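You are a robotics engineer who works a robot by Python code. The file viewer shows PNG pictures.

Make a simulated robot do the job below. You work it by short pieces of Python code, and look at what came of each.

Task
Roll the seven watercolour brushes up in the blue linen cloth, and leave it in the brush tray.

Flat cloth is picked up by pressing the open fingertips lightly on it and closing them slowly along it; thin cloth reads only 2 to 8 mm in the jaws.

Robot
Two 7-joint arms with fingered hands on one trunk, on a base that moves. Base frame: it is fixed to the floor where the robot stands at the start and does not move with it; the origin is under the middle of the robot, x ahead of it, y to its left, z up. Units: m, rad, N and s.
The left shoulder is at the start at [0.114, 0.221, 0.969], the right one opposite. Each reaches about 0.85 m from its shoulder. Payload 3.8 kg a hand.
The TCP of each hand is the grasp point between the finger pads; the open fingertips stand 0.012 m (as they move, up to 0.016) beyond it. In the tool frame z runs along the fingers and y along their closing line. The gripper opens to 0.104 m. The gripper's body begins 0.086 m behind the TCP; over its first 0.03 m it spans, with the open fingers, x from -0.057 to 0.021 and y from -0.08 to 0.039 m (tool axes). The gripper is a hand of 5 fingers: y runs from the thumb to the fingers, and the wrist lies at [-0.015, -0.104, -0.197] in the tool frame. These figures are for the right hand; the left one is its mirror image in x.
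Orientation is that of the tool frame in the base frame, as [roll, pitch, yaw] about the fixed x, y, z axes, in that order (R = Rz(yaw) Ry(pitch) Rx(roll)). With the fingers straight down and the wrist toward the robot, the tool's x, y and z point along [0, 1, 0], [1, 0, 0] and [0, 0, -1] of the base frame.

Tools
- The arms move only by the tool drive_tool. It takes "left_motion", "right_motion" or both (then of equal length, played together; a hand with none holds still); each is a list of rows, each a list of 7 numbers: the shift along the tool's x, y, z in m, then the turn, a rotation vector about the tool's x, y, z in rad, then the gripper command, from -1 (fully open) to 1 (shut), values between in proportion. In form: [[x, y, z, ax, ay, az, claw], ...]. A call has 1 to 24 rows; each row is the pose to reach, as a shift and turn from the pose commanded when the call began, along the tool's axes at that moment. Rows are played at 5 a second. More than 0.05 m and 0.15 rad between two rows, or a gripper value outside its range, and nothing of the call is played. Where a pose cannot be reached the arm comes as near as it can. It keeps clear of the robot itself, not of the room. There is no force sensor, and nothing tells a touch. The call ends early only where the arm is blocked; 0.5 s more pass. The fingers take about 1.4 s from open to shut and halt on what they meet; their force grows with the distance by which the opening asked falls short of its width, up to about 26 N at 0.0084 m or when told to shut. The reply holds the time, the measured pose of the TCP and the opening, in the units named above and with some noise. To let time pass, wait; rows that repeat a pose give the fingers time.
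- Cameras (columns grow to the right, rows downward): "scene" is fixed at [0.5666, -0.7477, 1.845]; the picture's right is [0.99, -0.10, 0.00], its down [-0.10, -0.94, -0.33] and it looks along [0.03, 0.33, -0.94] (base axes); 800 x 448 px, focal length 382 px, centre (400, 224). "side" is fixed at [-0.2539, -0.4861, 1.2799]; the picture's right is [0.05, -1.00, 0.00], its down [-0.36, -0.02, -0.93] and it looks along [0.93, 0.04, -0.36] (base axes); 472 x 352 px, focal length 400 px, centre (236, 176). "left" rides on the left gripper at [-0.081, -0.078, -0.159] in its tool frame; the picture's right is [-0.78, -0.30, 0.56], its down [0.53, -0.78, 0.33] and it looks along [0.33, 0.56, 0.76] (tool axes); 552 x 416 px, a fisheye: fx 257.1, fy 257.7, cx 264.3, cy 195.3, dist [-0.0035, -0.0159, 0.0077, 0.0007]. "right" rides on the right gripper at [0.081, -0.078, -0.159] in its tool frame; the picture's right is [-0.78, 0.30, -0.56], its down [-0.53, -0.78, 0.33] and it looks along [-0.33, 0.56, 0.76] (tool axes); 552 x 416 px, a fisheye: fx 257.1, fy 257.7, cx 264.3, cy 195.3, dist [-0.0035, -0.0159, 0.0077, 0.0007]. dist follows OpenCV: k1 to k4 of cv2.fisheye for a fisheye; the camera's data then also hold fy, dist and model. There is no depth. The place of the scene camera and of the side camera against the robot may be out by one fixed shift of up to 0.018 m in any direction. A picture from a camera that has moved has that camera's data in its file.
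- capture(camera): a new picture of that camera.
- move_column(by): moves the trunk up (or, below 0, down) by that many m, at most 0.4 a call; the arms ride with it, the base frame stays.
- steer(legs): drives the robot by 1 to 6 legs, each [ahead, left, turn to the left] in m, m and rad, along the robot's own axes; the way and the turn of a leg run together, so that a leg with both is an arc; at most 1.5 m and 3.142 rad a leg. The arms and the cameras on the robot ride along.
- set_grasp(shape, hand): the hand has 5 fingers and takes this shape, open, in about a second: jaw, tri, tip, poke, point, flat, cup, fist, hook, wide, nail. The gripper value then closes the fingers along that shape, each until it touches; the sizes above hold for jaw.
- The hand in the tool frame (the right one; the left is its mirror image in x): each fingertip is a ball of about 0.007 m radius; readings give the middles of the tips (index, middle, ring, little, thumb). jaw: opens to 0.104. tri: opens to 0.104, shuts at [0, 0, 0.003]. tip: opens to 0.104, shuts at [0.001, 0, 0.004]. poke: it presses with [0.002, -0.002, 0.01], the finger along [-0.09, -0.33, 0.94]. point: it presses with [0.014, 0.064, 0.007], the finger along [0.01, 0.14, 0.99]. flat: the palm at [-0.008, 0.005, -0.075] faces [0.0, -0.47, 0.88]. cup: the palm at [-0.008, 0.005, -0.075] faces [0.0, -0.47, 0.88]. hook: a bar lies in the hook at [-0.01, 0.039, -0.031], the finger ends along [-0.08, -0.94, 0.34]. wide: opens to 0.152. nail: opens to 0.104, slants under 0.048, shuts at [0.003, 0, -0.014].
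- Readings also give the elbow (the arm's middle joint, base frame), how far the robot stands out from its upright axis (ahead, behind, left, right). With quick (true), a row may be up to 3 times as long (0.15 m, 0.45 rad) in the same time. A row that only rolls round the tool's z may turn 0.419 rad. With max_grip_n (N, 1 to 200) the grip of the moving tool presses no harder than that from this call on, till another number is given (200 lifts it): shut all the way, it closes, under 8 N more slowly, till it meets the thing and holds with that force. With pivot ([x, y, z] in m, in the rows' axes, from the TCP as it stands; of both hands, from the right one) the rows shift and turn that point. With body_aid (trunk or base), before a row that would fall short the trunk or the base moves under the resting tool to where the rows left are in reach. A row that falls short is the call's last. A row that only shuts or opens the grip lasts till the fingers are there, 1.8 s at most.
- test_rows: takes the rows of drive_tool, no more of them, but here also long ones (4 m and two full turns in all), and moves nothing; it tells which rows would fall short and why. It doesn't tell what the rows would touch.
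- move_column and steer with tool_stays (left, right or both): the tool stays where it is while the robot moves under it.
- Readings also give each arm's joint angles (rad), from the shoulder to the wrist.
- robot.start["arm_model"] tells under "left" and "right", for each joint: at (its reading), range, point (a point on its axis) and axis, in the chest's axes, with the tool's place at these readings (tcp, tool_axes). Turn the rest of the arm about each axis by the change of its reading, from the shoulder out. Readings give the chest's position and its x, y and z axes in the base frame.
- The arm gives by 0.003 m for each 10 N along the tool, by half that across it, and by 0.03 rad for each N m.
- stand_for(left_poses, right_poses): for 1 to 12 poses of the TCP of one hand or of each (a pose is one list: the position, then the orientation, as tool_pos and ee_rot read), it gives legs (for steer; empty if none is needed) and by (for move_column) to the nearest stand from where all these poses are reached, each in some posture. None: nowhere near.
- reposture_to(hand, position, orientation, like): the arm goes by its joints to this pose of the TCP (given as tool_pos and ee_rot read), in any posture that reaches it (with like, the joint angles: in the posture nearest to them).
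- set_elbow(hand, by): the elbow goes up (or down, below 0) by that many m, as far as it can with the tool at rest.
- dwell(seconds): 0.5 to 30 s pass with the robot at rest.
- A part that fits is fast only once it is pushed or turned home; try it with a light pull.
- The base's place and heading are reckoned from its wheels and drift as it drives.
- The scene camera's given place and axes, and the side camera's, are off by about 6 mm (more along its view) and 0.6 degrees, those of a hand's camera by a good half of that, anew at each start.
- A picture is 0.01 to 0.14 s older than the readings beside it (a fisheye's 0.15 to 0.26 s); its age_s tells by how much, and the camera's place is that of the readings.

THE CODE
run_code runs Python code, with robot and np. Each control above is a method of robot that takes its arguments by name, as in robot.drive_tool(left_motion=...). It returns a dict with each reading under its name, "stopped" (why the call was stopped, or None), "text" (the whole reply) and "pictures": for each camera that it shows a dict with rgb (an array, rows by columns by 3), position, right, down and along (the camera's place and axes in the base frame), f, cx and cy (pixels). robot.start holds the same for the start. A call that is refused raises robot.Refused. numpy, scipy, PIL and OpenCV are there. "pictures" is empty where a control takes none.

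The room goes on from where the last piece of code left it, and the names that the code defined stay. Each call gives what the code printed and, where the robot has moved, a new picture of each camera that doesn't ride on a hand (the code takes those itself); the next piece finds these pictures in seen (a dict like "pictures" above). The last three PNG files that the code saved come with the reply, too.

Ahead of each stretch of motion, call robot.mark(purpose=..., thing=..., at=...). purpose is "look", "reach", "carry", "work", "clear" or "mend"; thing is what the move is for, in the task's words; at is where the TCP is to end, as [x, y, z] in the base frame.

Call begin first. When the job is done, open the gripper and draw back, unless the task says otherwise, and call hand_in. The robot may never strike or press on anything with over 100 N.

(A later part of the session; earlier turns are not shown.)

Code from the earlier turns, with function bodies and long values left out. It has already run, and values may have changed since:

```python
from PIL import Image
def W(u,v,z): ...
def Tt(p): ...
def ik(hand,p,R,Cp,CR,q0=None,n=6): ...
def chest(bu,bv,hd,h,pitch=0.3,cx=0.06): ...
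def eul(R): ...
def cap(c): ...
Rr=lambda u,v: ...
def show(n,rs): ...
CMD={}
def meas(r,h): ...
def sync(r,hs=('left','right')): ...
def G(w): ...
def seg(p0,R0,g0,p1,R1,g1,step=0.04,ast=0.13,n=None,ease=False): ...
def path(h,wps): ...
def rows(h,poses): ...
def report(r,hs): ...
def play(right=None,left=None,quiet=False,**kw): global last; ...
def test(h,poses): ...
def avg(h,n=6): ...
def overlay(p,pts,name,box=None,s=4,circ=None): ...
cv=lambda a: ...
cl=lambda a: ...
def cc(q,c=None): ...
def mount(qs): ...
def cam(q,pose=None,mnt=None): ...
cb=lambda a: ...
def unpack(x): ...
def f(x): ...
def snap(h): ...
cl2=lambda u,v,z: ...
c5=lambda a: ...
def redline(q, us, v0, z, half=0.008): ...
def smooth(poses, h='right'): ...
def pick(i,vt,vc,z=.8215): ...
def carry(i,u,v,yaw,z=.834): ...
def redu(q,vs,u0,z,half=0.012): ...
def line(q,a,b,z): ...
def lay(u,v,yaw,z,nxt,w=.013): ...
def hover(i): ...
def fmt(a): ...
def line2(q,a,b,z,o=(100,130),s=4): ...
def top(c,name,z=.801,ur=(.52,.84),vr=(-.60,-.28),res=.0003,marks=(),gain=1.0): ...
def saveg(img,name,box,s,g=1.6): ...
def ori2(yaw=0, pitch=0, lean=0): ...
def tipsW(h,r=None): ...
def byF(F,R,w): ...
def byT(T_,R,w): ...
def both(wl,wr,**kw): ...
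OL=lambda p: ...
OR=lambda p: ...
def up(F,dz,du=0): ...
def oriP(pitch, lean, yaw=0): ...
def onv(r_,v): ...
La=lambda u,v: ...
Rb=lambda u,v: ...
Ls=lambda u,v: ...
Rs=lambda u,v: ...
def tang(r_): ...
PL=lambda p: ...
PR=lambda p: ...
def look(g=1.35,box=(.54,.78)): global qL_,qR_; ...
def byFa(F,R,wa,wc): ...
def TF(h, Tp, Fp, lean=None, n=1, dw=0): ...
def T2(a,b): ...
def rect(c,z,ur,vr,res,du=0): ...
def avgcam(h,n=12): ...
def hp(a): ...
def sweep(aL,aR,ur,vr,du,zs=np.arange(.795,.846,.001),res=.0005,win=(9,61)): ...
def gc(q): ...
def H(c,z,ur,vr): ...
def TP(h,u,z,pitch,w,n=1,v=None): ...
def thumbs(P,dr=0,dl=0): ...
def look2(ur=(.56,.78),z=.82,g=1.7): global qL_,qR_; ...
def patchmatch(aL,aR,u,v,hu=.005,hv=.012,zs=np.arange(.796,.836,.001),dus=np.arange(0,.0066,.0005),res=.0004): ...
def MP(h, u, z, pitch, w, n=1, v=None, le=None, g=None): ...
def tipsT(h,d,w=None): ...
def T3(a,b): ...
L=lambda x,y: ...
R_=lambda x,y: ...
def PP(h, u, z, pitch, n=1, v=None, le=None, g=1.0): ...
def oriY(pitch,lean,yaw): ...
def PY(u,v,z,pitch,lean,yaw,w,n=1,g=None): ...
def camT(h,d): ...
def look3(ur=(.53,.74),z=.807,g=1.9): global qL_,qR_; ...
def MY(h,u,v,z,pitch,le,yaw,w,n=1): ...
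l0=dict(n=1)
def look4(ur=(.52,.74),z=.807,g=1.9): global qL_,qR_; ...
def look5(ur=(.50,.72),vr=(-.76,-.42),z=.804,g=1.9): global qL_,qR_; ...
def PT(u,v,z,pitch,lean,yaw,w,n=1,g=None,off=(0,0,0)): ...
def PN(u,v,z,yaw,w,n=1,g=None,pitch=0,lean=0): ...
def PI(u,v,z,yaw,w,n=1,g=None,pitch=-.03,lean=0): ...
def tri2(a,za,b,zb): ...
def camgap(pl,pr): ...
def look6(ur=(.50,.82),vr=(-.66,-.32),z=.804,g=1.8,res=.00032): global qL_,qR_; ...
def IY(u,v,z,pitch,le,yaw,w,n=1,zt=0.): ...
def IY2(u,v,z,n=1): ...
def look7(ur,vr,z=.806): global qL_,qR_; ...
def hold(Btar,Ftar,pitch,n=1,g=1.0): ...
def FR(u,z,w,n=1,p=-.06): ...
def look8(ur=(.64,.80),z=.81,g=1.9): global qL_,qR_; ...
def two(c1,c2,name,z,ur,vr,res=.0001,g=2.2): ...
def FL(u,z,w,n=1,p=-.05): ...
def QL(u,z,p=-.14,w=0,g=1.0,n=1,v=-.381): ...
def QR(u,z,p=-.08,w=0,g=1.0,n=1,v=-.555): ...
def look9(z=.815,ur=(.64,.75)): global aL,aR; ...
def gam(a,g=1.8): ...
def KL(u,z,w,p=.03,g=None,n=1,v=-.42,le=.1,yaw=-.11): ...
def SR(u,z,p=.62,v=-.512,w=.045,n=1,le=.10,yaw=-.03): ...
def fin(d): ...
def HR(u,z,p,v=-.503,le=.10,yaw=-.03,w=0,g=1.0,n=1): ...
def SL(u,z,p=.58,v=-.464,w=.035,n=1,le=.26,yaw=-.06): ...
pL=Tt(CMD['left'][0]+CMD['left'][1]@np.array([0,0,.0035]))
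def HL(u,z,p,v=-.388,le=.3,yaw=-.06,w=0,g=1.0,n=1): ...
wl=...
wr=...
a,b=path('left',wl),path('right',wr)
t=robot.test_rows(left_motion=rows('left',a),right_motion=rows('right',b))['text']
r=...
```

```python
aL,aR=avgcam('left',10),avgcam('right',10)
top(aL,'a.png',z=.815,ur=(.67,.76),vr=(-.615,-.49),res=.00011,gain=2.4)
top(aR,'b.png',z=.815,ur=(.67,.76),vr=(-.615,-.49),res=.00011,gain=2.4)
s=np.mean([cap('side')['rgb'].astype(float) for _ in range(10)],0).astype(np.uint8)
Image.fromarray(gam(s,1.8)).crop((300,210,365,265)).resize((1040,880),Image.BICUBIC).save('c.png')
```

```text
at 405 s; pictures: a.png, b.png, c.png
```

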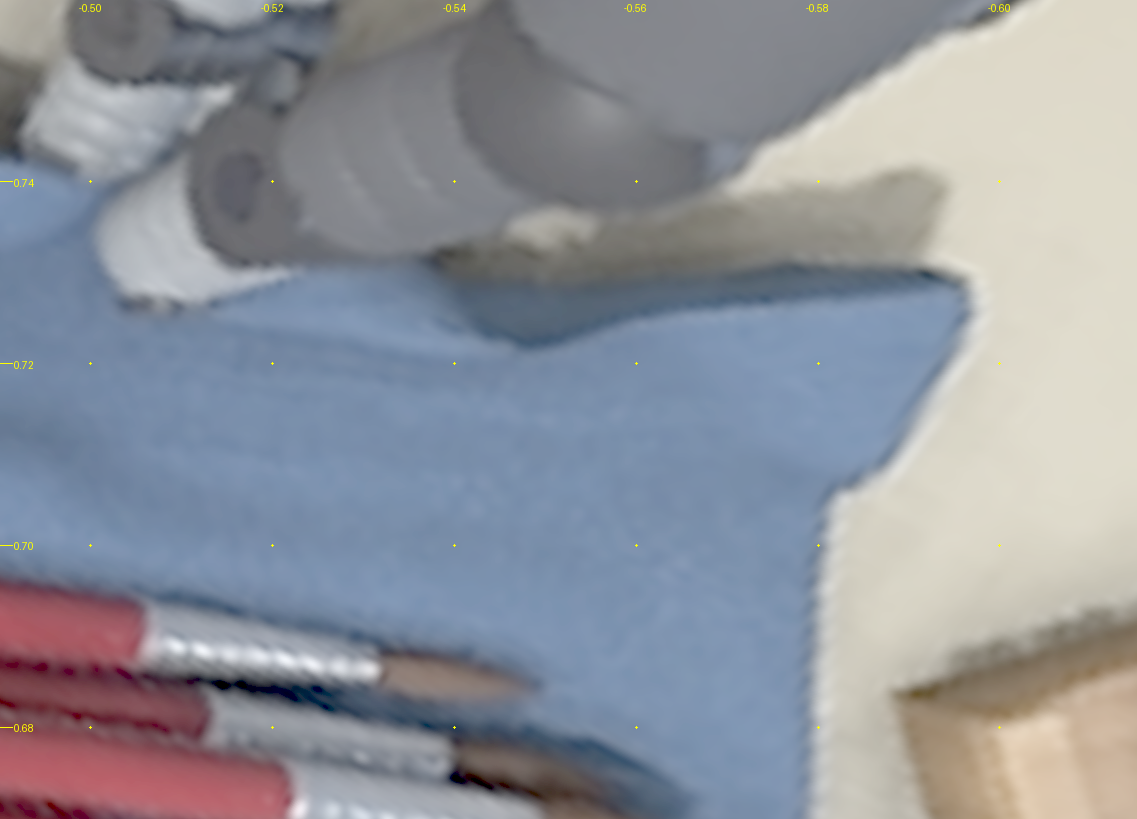

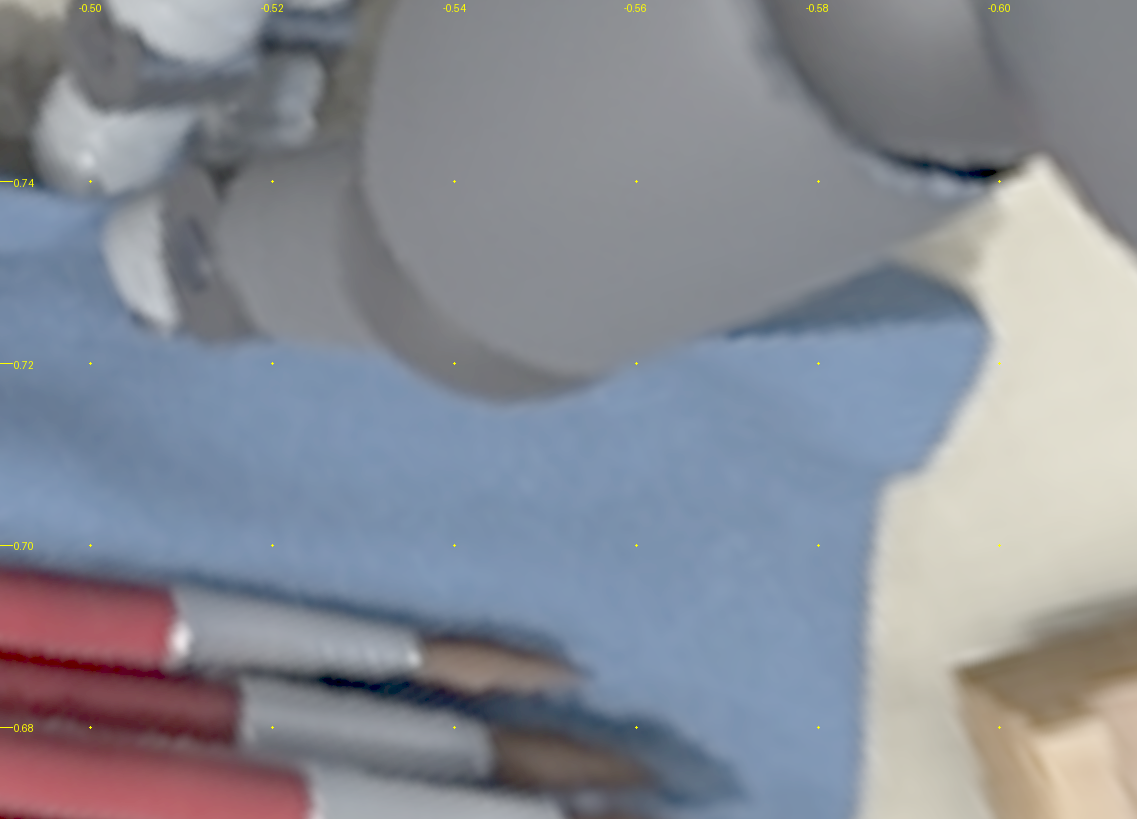

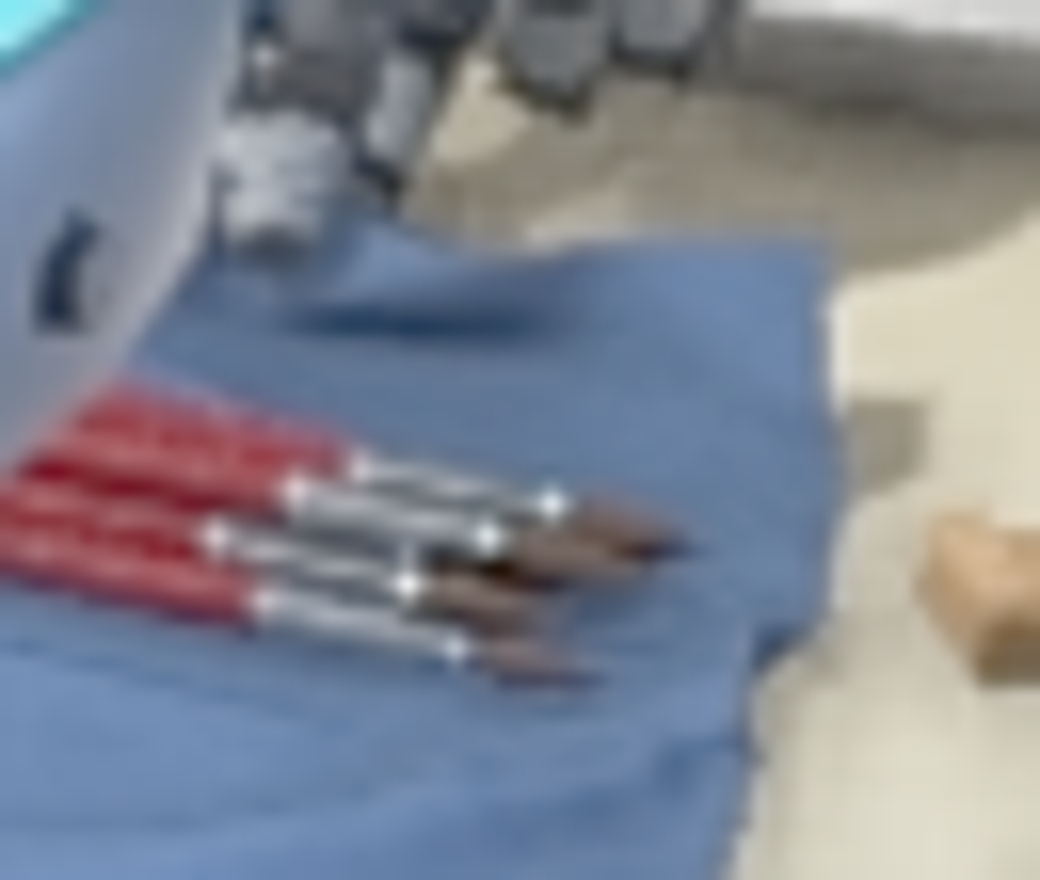

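```python
robot.mark(purpose='mend',thing='curled hem of the blue linen cloth',at=W(.755,-.45,.835).tolist())
def SR(u,z,p=.58,v=-.455,w=.035,n=1,le=.22,yaw=-.03): return MY('right',u,v,z,p,le,yaw,w,n)
wl=[HL(.735,.835,.31,le=.32),HL(.732,.837,.19,le=.31),HL(.729,.839,.07,le=.30),HL(.727,.840,-.05,le=.29),HL(.726,.840,-.15,le=.28),HL(.726,.840,-.2,le=.28),l0,l0,l0,l0]
wr=[l0,l0,SR(.748,.811,v=-.5165,w=.012,le=.25),SR(.752,.812,v=-.5165,w=.026,le=.25),SR(.766,.814,v=-.514,le=.24),SR(.778,.815,v=-.50,le=.23),SR(.782,.814,v=-.48),SR(.781,.812,v=-.463),SR(.778,.811),l0]
a,b=path('left',wl),path('right',wr);print(camgap(a,b))
t=robot.test_rows(left_motion=rows('left',a),right_motion=rows('right',b))['text'];print(t[:300])
if t.startswith('every') and min(camgap(a,b))>.056:
    r=both(wl,wr,max_grip_n=10)
    look9(z=.83,ur=(.65,.79))
```

```text
[0.088, 0.108, 0.124, 0.143, 0.169, 0.184, 0.185, 0.183, 0.181, 0.181]
every row is in reach
left fingertips at the last pose, as now bent (base frame): [[0.635, -0.538, 0.845], [0.64, -0.522, 0.841], [0.626, -0.482, 0.898], [0.629, -0.47, 0.899], [0.625, -0.527, 0.842]]
right fingertips at the last pose, as now bent (base frame): [[0.654, -0.586, 0.827], [0.648, -0.6,
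right t 407.1 at [ 0.7617 -0.4479  0.8285] err [ 0.0008 -0.0011 -0.0008] rot err [0.003 0.001 0.001] w 0.035 q [1.339, 0.396, -1.593, 0.998, 1.515, -1.14, 0.73] elbow [ 0.5  -0.66  1.14]
left t 407.1 at [ 0.7255 -0.386   0.8436] err [0.0001 0.001  0.0003] rot err [ 0.001  0.004 -0.003] w 0.0069 q [1.236, 0.518, -1.74, 1.738, 0.218, -0.944, 1.787] elbow [ 0.49 -0.01  1.11]
left tips [[0.7337, -0.397, 0.8449], [0.7344, -0.3808, 0.8405], [0.7197, -0.3882, 0.8416]] [[-0.0091, 0.009, 0.0028], [0.0077, 0.0079, 0.0024], [-0.0013, -0.0058, 0.0009]]
right tips [[0.7805, -0.4384, 0.8137], [0.7785, -0.4556, 0.8107], [0.7377, -0.4447, 0.8407]] [[0.0082, 0.0247, 0.0044], [-0.0094, 0.0251, 0.0038], [0.0006, -0.0257, 0.0034]]
[ 0.6123 -0.4142  0.9995] [ 0.7946 -0.4024  1.0136]
at 407 s; pictures: scene, side, a.png, b.png, c.png
```

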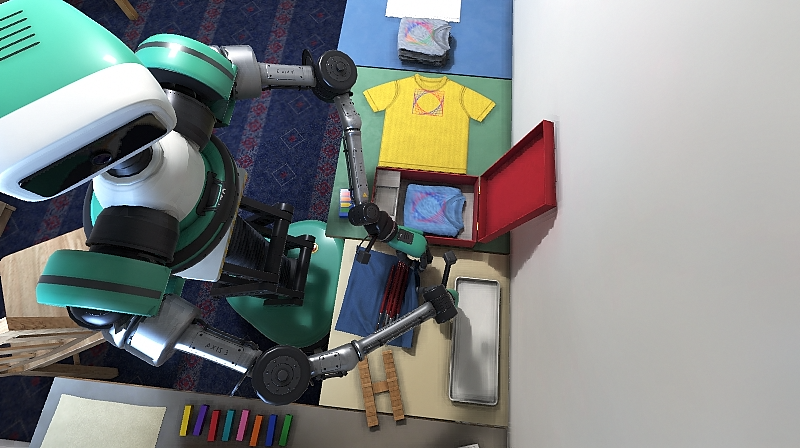

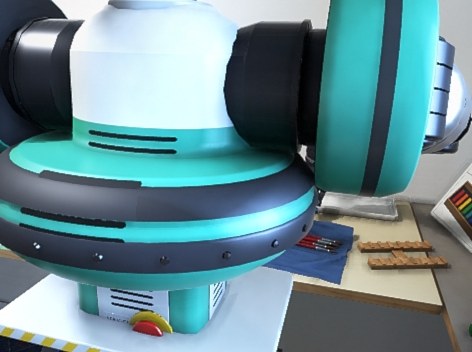

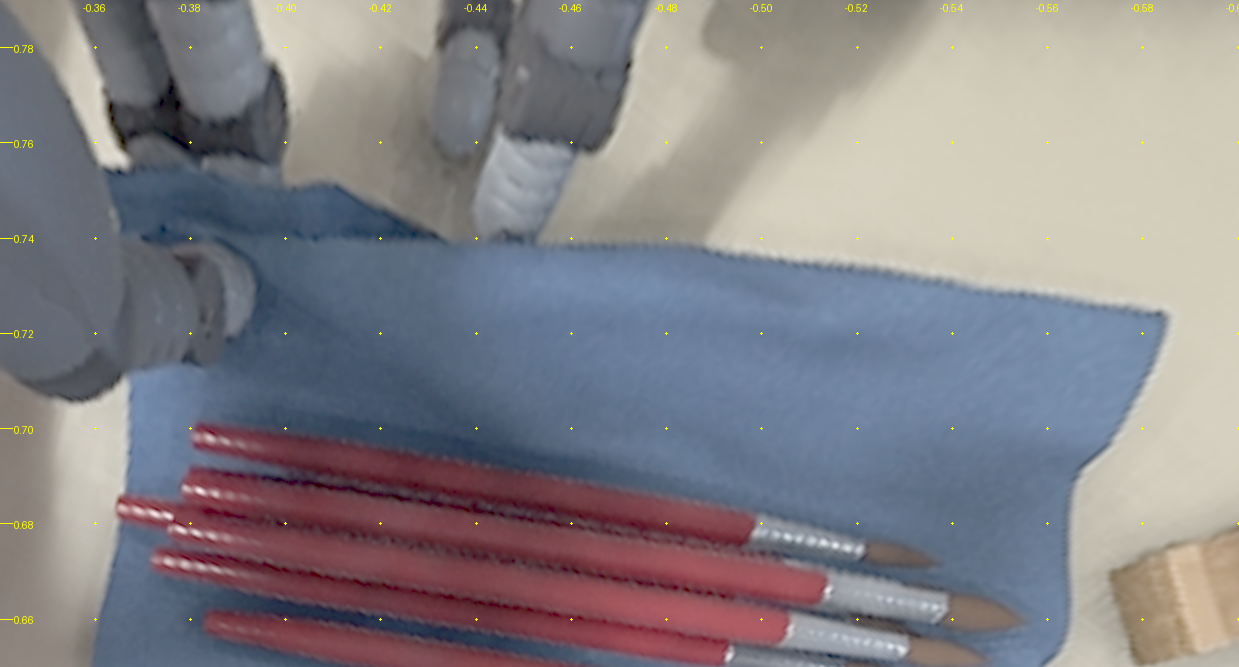

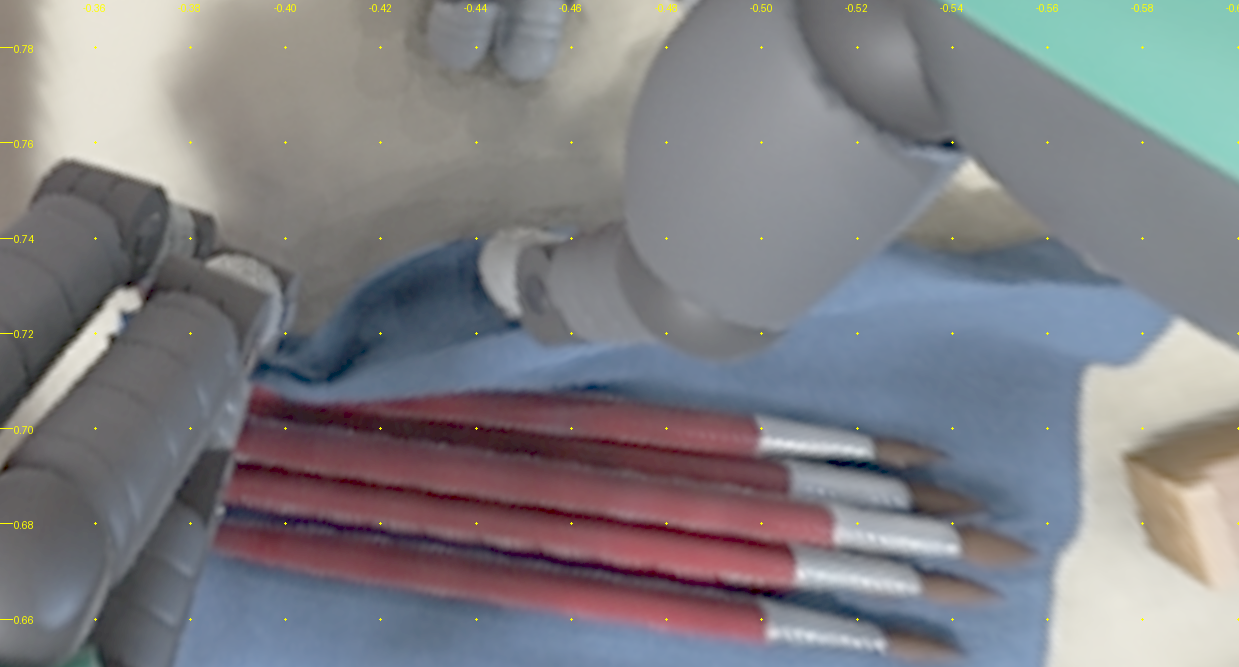

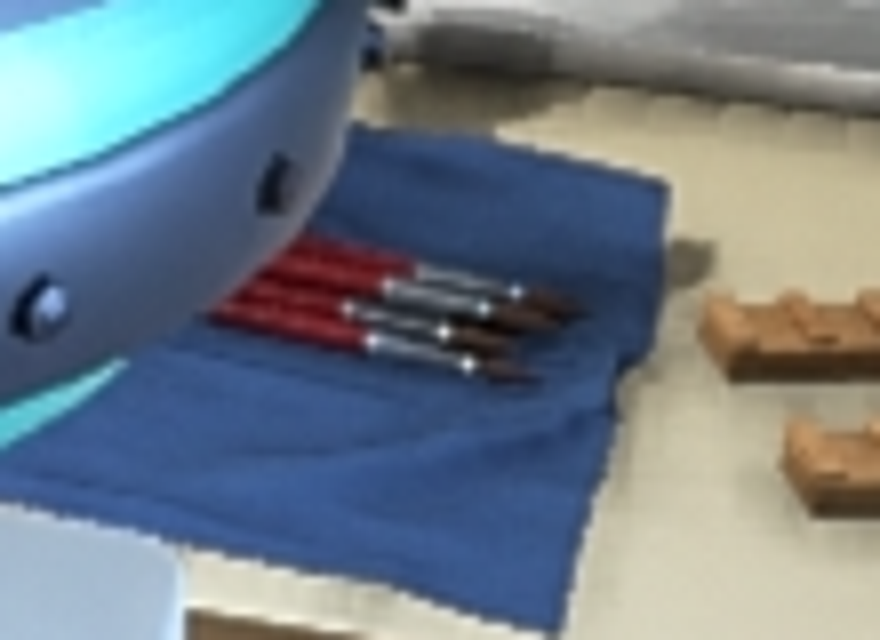

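```python
robot.mark(purpose='reach',thing='far hem of the blue linen cloth',at=W(.712,-.425,.84).tolist())
def SR(u,z,p=.58,v=-.432,w=.035,n=1,le=.26,yaw=0.): return MY('right',u,v,z,p,le,yaw,w,n)
wr=[SR(.778,.811,v=-.453,w=.05,le=.23,yaw=-.02),SR(.776,.811,v=-.448,w=.065,le=.25,yaw=-.01),SR(.767,.810,v=-.438,w=.068),SR(.754,.8095,w=.065),SR(.740,.8095,w=.055),SR(.728,.8095,w=.045),SR(.7245,.812,w=.038),SR(.726,.818,v=-.433),SR(.728,.822,v=-.435,w=.03),l0]
b=path('right',wr);print(camgap(path('left',[l0]),b));print([tipsT('right',d)[2] for d in wr[:-1]])
t=robot.test_rows(right_motion=rows('right',b))['text'];print(t[:100])
if t.startswith('every'):
    r=play(right=b);print(np.array([Tt(x) for x in tipsW('right')]).round(4))
    look9(z=.83,ur=(.65,.79))
```

```text
[0.175, 0.167, 0.158, 0.147, 0.137, 0.129, 0.129, 0.132, 0.136, 0.136]
[[0.7263, -0.4436, 0.8486], [0.7117, -0.4391, 0.8569], [0.7002, -0.4298, 0.8576], [0.6897, -0.4238, 0.8555], [0.6841, -0.4238, 0.85], [0.6804, -0.4238, 0.8445], [0.6828, -0.4238, 0.8432], [0.6868, -0.4248, 0.8476], [0.693, -0.4268, 0.8488]]
every row is in reach
right fingertips at the last pose, as now bent (base frame): [[0.63, -0.561, 0
right t 410.2 at [ 0.7123 -0.4275  0.8388] err [-0.0007 -0.     -0.0004] rot err [0.002 0.004 0.005] w 0.0309 q [1.326, 0.532, -1.593, 1.319, 1.447, -1.127, 0.915] elbow [ 0.48 -0.7   1.14]
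[[ 0.7302 -0.4182  0.8264]
 [ 0.7282 -0.4353  0.822 ]
 [ 0.733  -0.466   0.8825]
 [ 0.7339 -0.4781  0.8852]
 [ 0.6933 -0.4266  0.8486]]
[ 0.6123 -0.4142  0.9995] [ 0.7462 -0.389   1.0249]
at 410 s; pictures: scene, side, a.png, b.png, c.png
```

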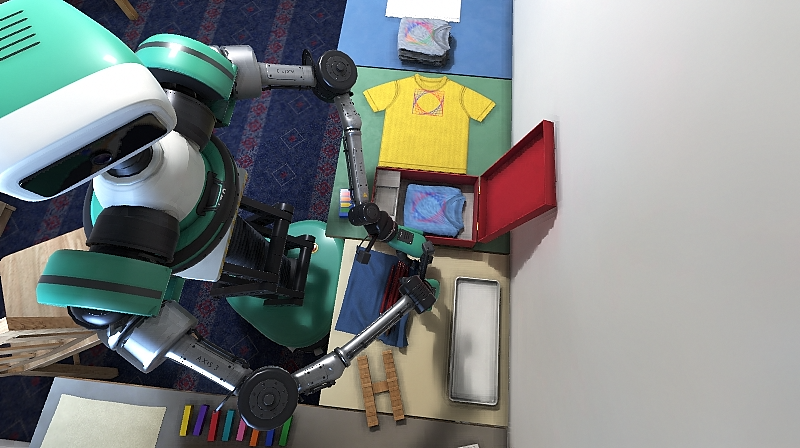

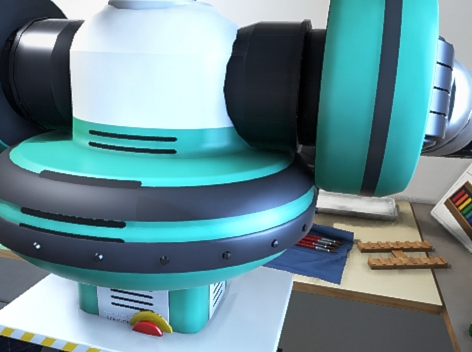

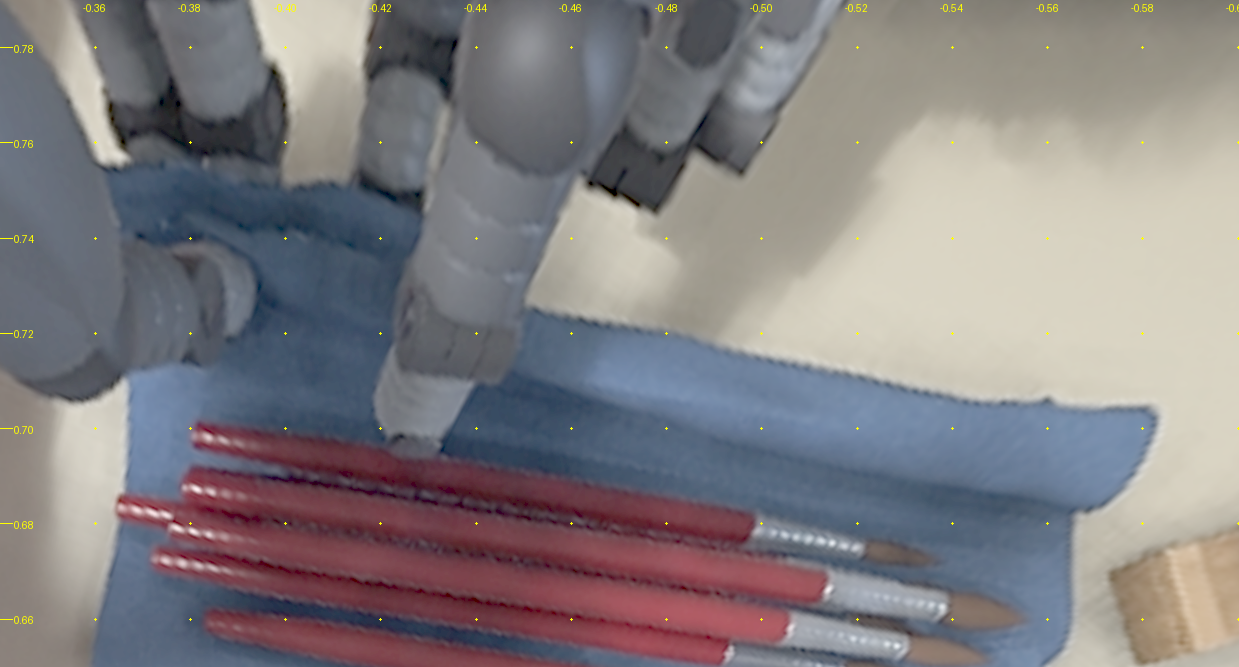

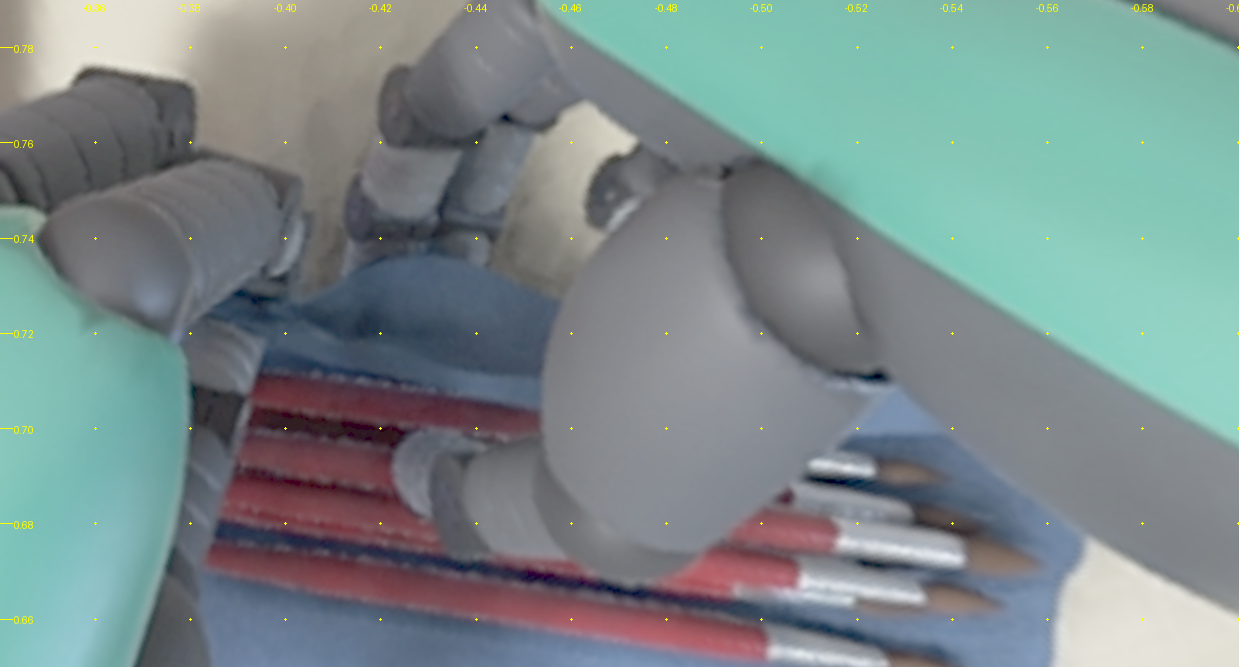

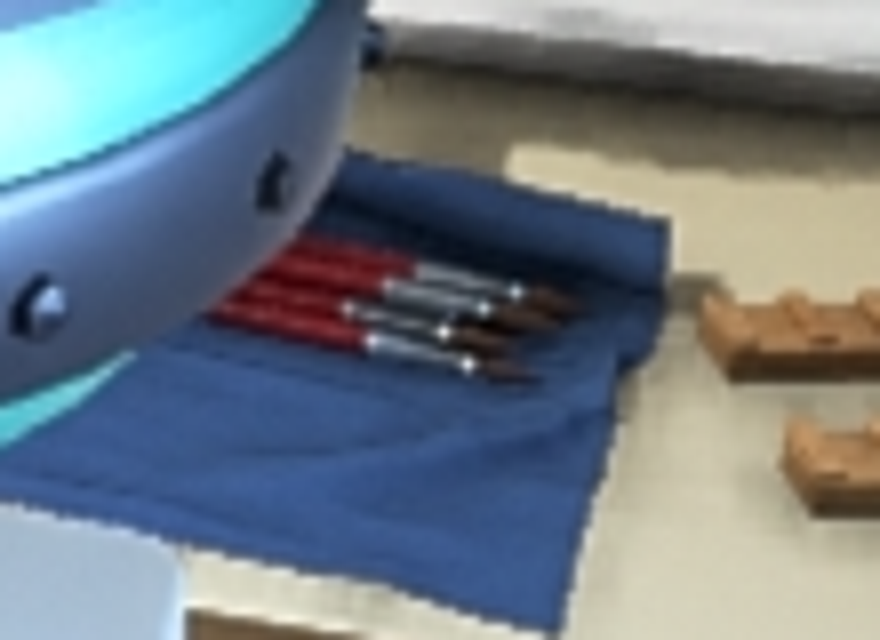

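```python
robot.mark(purpose='work',thing='fold the blue linen cloth over the brushes',at=W(.71,-.56,.835).tolist())
wr=[SR(.724,.821,v=-.441,w=.024,le=.24,yaw=-.03),SR(.721,.821,v=-.449,w=.018,le=.22,yaw=-.05),SR(.7195,.821,v=-.458,w=.018,le=.2,yaw=-.07),SR(.718,.821,v=-.467,w=.018,le=.18,yaw=-.08),SR(.717,.821,v=-.476,w=.018,le=.16,yaw=-.08),SR(.716,.821,v=-.485,w=.018,le=.16,yaw=-.08),l0]
b=path('right',wr);print(camgap(path('left',[l0]),b))
t=robot.test_rows(right_motion=rows('right',b))['text'];print(t[:100])
if t.startswith('every'):
    r=play(right=b);print(np.array([Tt(x) for x in tipsW('right')]).round(4))
    look9(z=.83,ur=(.65,.79))
```

```text
[0.134, 0.133, 0.132, 0.13, 0.129, 0.128, 0.128]
every row is in reach
right fingertips at the last pose, as now bent (base frame): [[0.612, -0.607, 
right t 412.1 at [ 0.7049 -0.4759  0.8349] err [-0.0014  0.0002  0.0007] rot err [-0.001  0.006 -0.002] w 0.0122 q [1.351, 0.634, -1.639, 1.393, 1.414, -1.148, 0.935] elbow [ 0.47 -0.73  1.15]
[[ 0.7155 -0.4686  0.8266]
 [ 0.7125 -0.4848  0.8241]
 [ 0.7287 -0.5125  0.8854]
 [ 0.7298 -0.5249  0.8879]
 [ 0.696  -0.4755  0.8385]]
[ 0.6123 -0.4142  0.9995] [ 0.7412 -0.4231  1.016 ]
at 412 s; pictures: scene, side, a.png, b.png, c.png
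```

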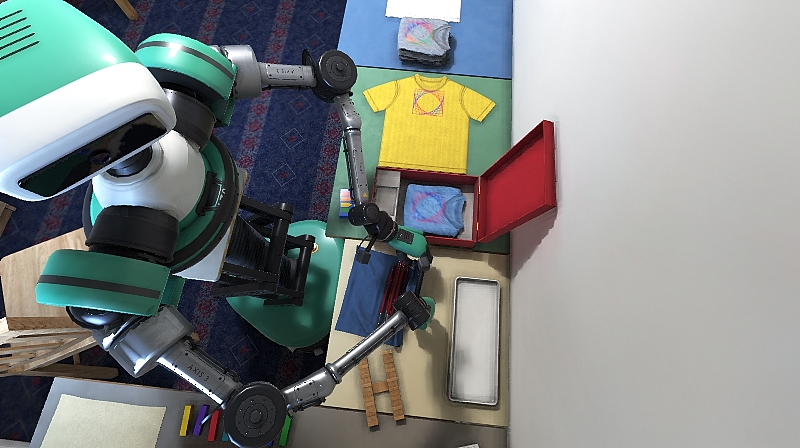

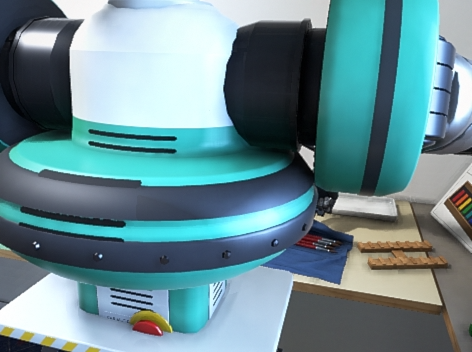

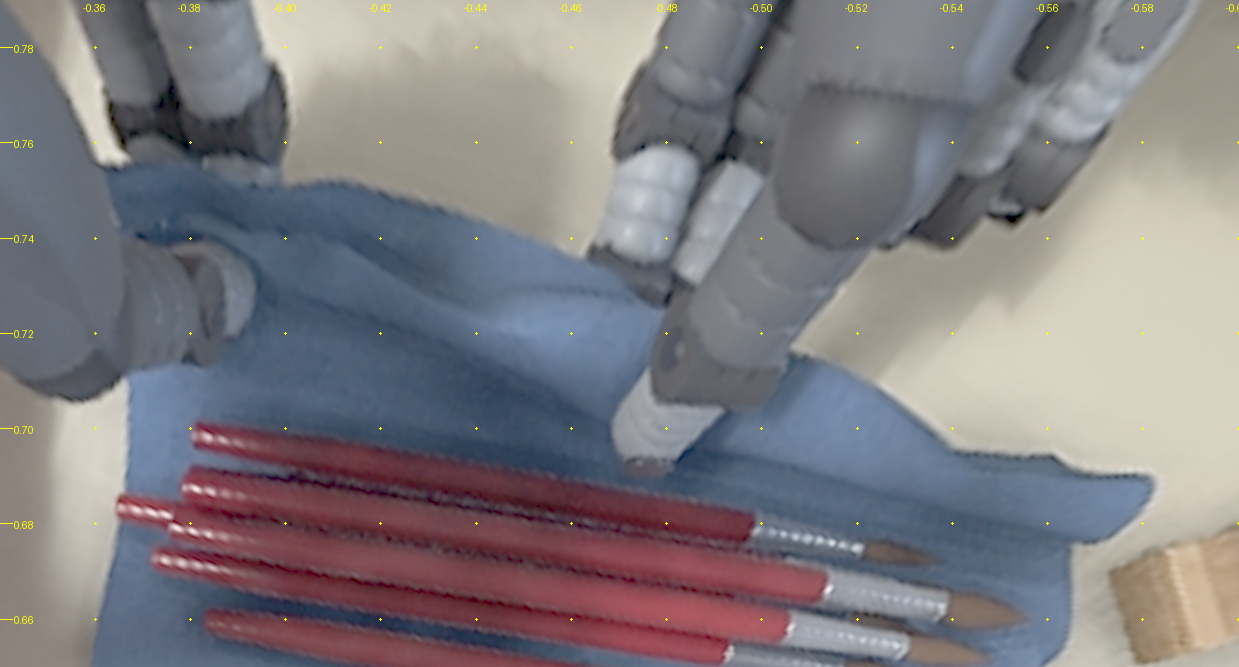

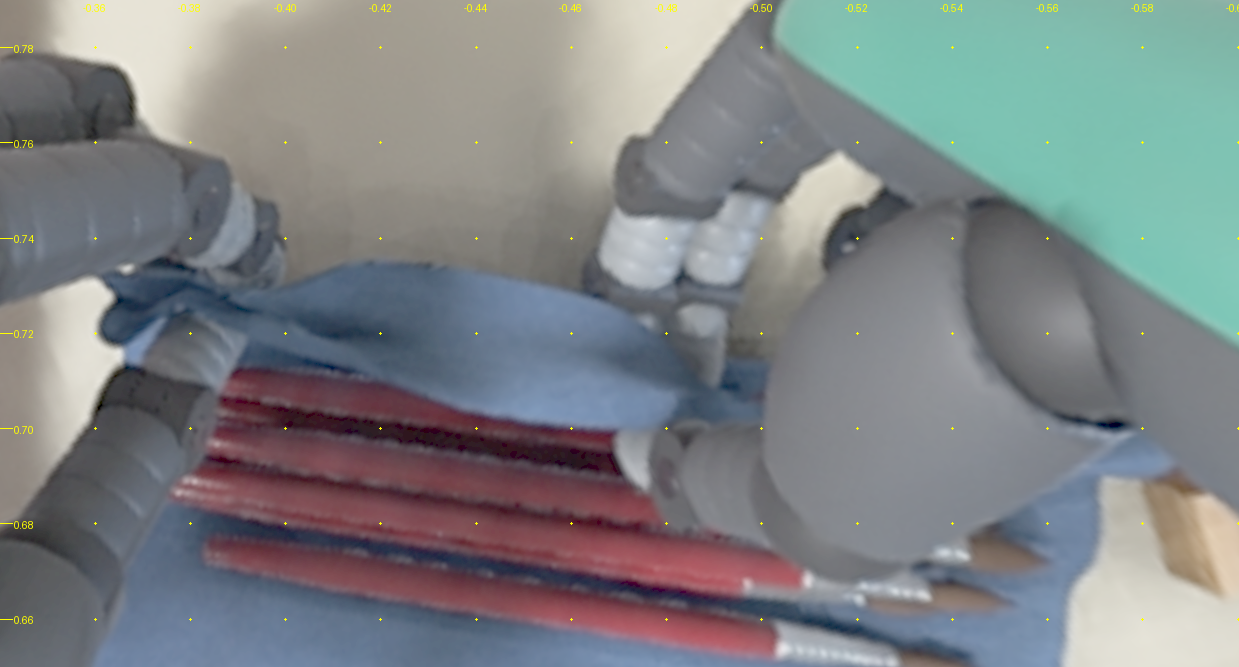

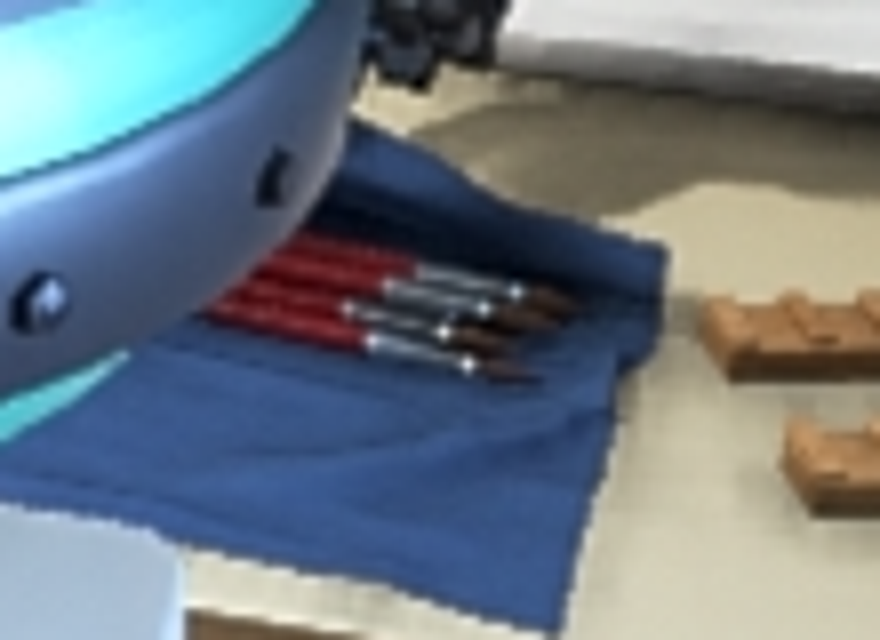

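```python
def SR(u,z,p=.58,v=-.485,w=.018,n=1,le=.16,yaw=-.08): return MY('right',u,v,z,p,le,yaw,w,n)
wr=[SR(.7135,.822,w=.009,v=-.483),fin(SR(.712,.823,w=.001,v=-.482)),l0]
r=play(right=path('right',wr),max_grip_n=10);print(r['right_width'],r['right_fingertips'])
pR=Tt(CMD['right'][0]+CMD['right'][1]@np.array([0,0,.0035]));print(pR)
def HR(u,z,p,v=-.473,le=.16,yaw=-.08,w=0,g=1.0,n=1): return PY(u,v,z,p,le,yaw,w,n,g)
wr=[HR(.714,.832,.58),HR(.725,.833,.58),HR(.735,.831,.58),HR(.742,.827,.58),l0]
r=play(right=path('right',wr),max_grip_n=10);print(r['right_width'],r['right_fingertips'])
look9(z=.82,ur=(.65,.79))
```

```text
right t 413.3 at [ 0.7073 -0.4748  0.8309] err [-0.002  -0.0011 -0.0007] rot err [ 0.001  0.007 -0.001] w 0.0098 q [1.344, 0.611, -1.637, 1.36, 1.415, -1.145, 0.925] elbow [ 0.47 -0.72  1.14]
0.0098 [[0.0061, 0.0067, 0.0024], [-0.0102, 0.0065, 0.002], [-0.0255, -0.0066, -0.0644], [-0.0366, -0.0064, -0.0706], [0.0011, -0.004, -0.0001]]
[ 0.7075 -0.473   0.8287]
right t 414.8 at [ 0.7439 -0.4751  0.8295] err [ 0.0001 -0.0014 -0.0004] rot err [ 0.001  0.007 -0.001] w 0.0033 q [1.337, 0.501, -1.604, 1.145, 1.456, -1.159, 0.805] elbow [ 0.49 -0.69  1.14]
0.0033 [[0.0075, 0.0065, 0.0044], [-0.0093, 0.0053, 0.0031], [-0.0245, -0.0053, -0.0663], [-0.0368, -0.0054, -0.0695], [0.0005, -0.0038, 0.0003]]
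[ 0.6123 -0.4142  0.9995] [ 0.7788 -0.4207  1.0116]
at 415 s; pictures: scene, side, a.png, b.png, c.png
```

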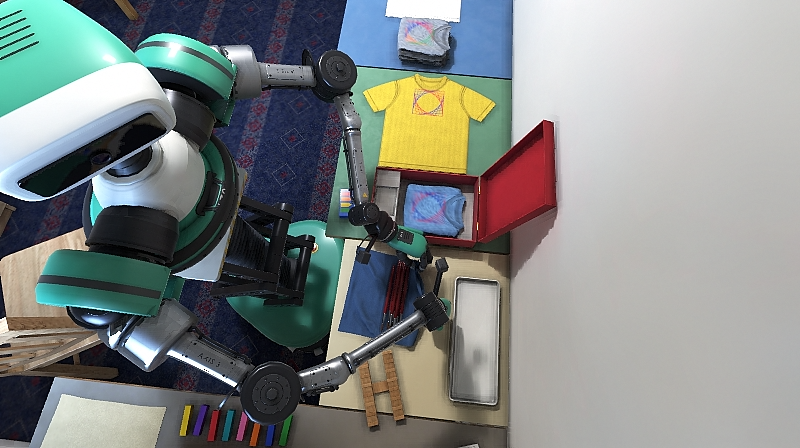

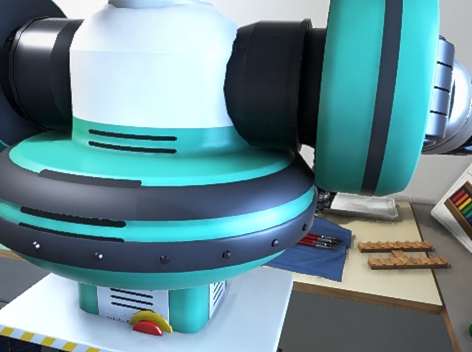

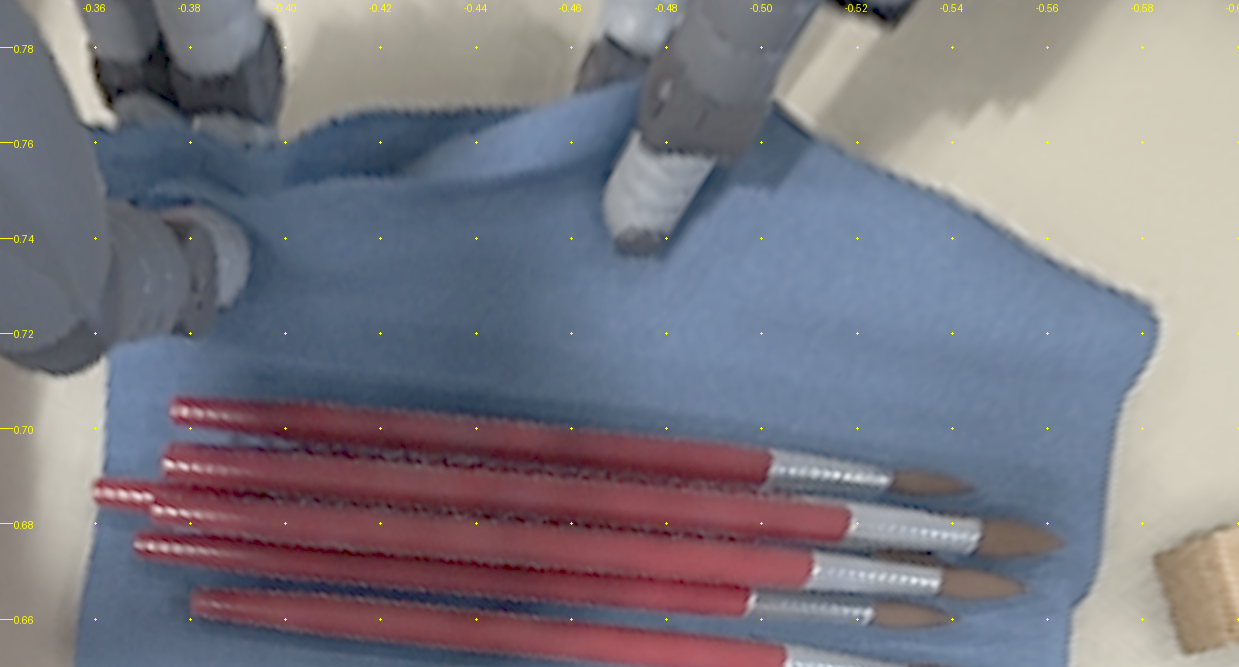

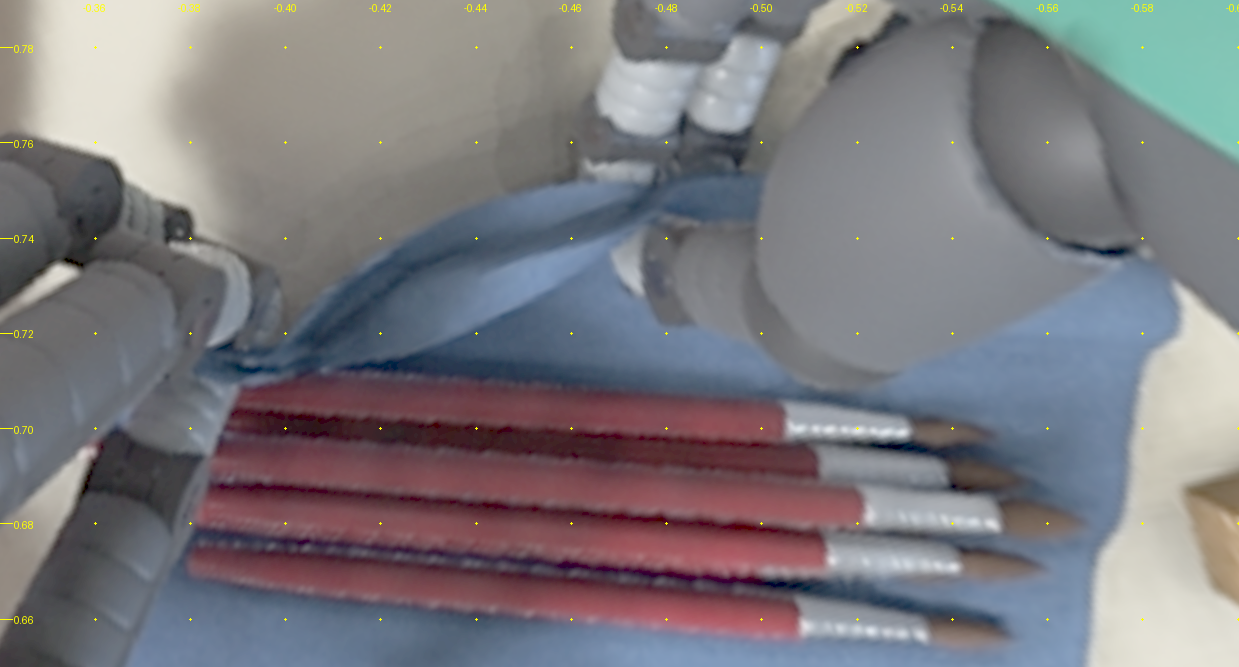

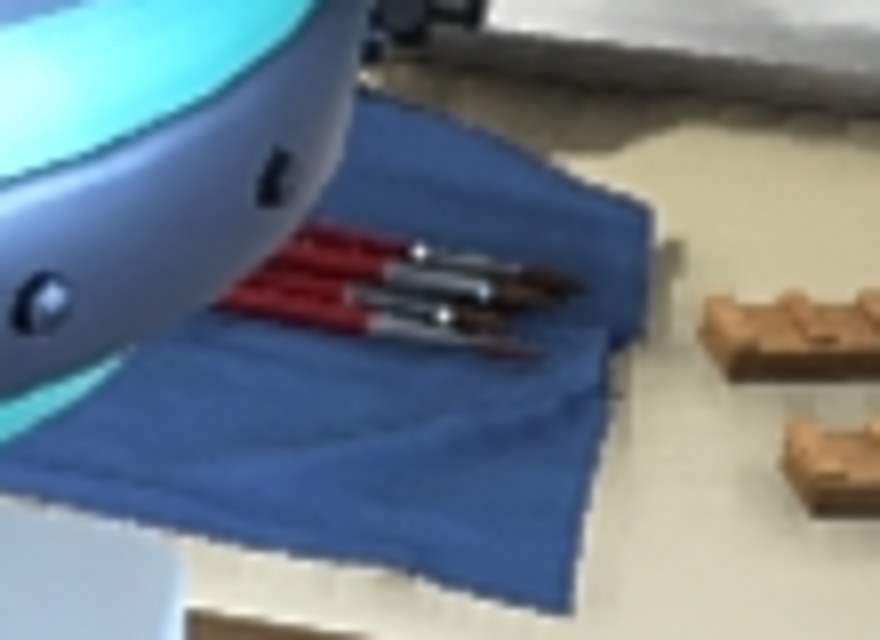

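```python
wr=[HR(.739,.829,.58,v=-.474),HR(.737,.830,.58,v=-.481),HR(.736,.830,.58,v=-.489),HR(.735,.830,.58,v=-.497),l0]
r=play(right=path('right',wr),max_grip_n=1);print(r['right_width'],r['right_fingertips'],r['left_width'],r['left_fingertips'])
look9(z=.82,ur=(.65,.79))
```

```text
right t 416.2 at [ 0.737  -0.4982  0.8331] err [ 0.0002 -0.0005  0.0002] rot err [ 0.001  0.007 -0.001] w 0.0008 q [1.335, 0.578, -1.593, 1.208, 1.454, -1.164, 0.791] elbow [ 0.48 -0.71  1.14]
0.0008 [[0.0092, 0.0063, 0.0042], [-0.0093, 0.0059, 0.0032], [-0.025, -0.0057, -0.0584], [-0.0367, -0.0085, -0.0648], [-0.0004, -0.0073, 0.0033]] 0.0069 [[-0.0091, 0.009, 0.0028], [0.0077, 0.0079, 0.0024], [0.0249, -0.0049, -0.0664], [0.0371, -0.0056, -0.0698], [-0.0013, -0.0058, 0.0009]]
[ 0.6123 -0.4142  0.9995] [ 0.7718 -0.4447  1.0146]
at 416 s; pictures: scene, side, a.png, b.png, c.png
```

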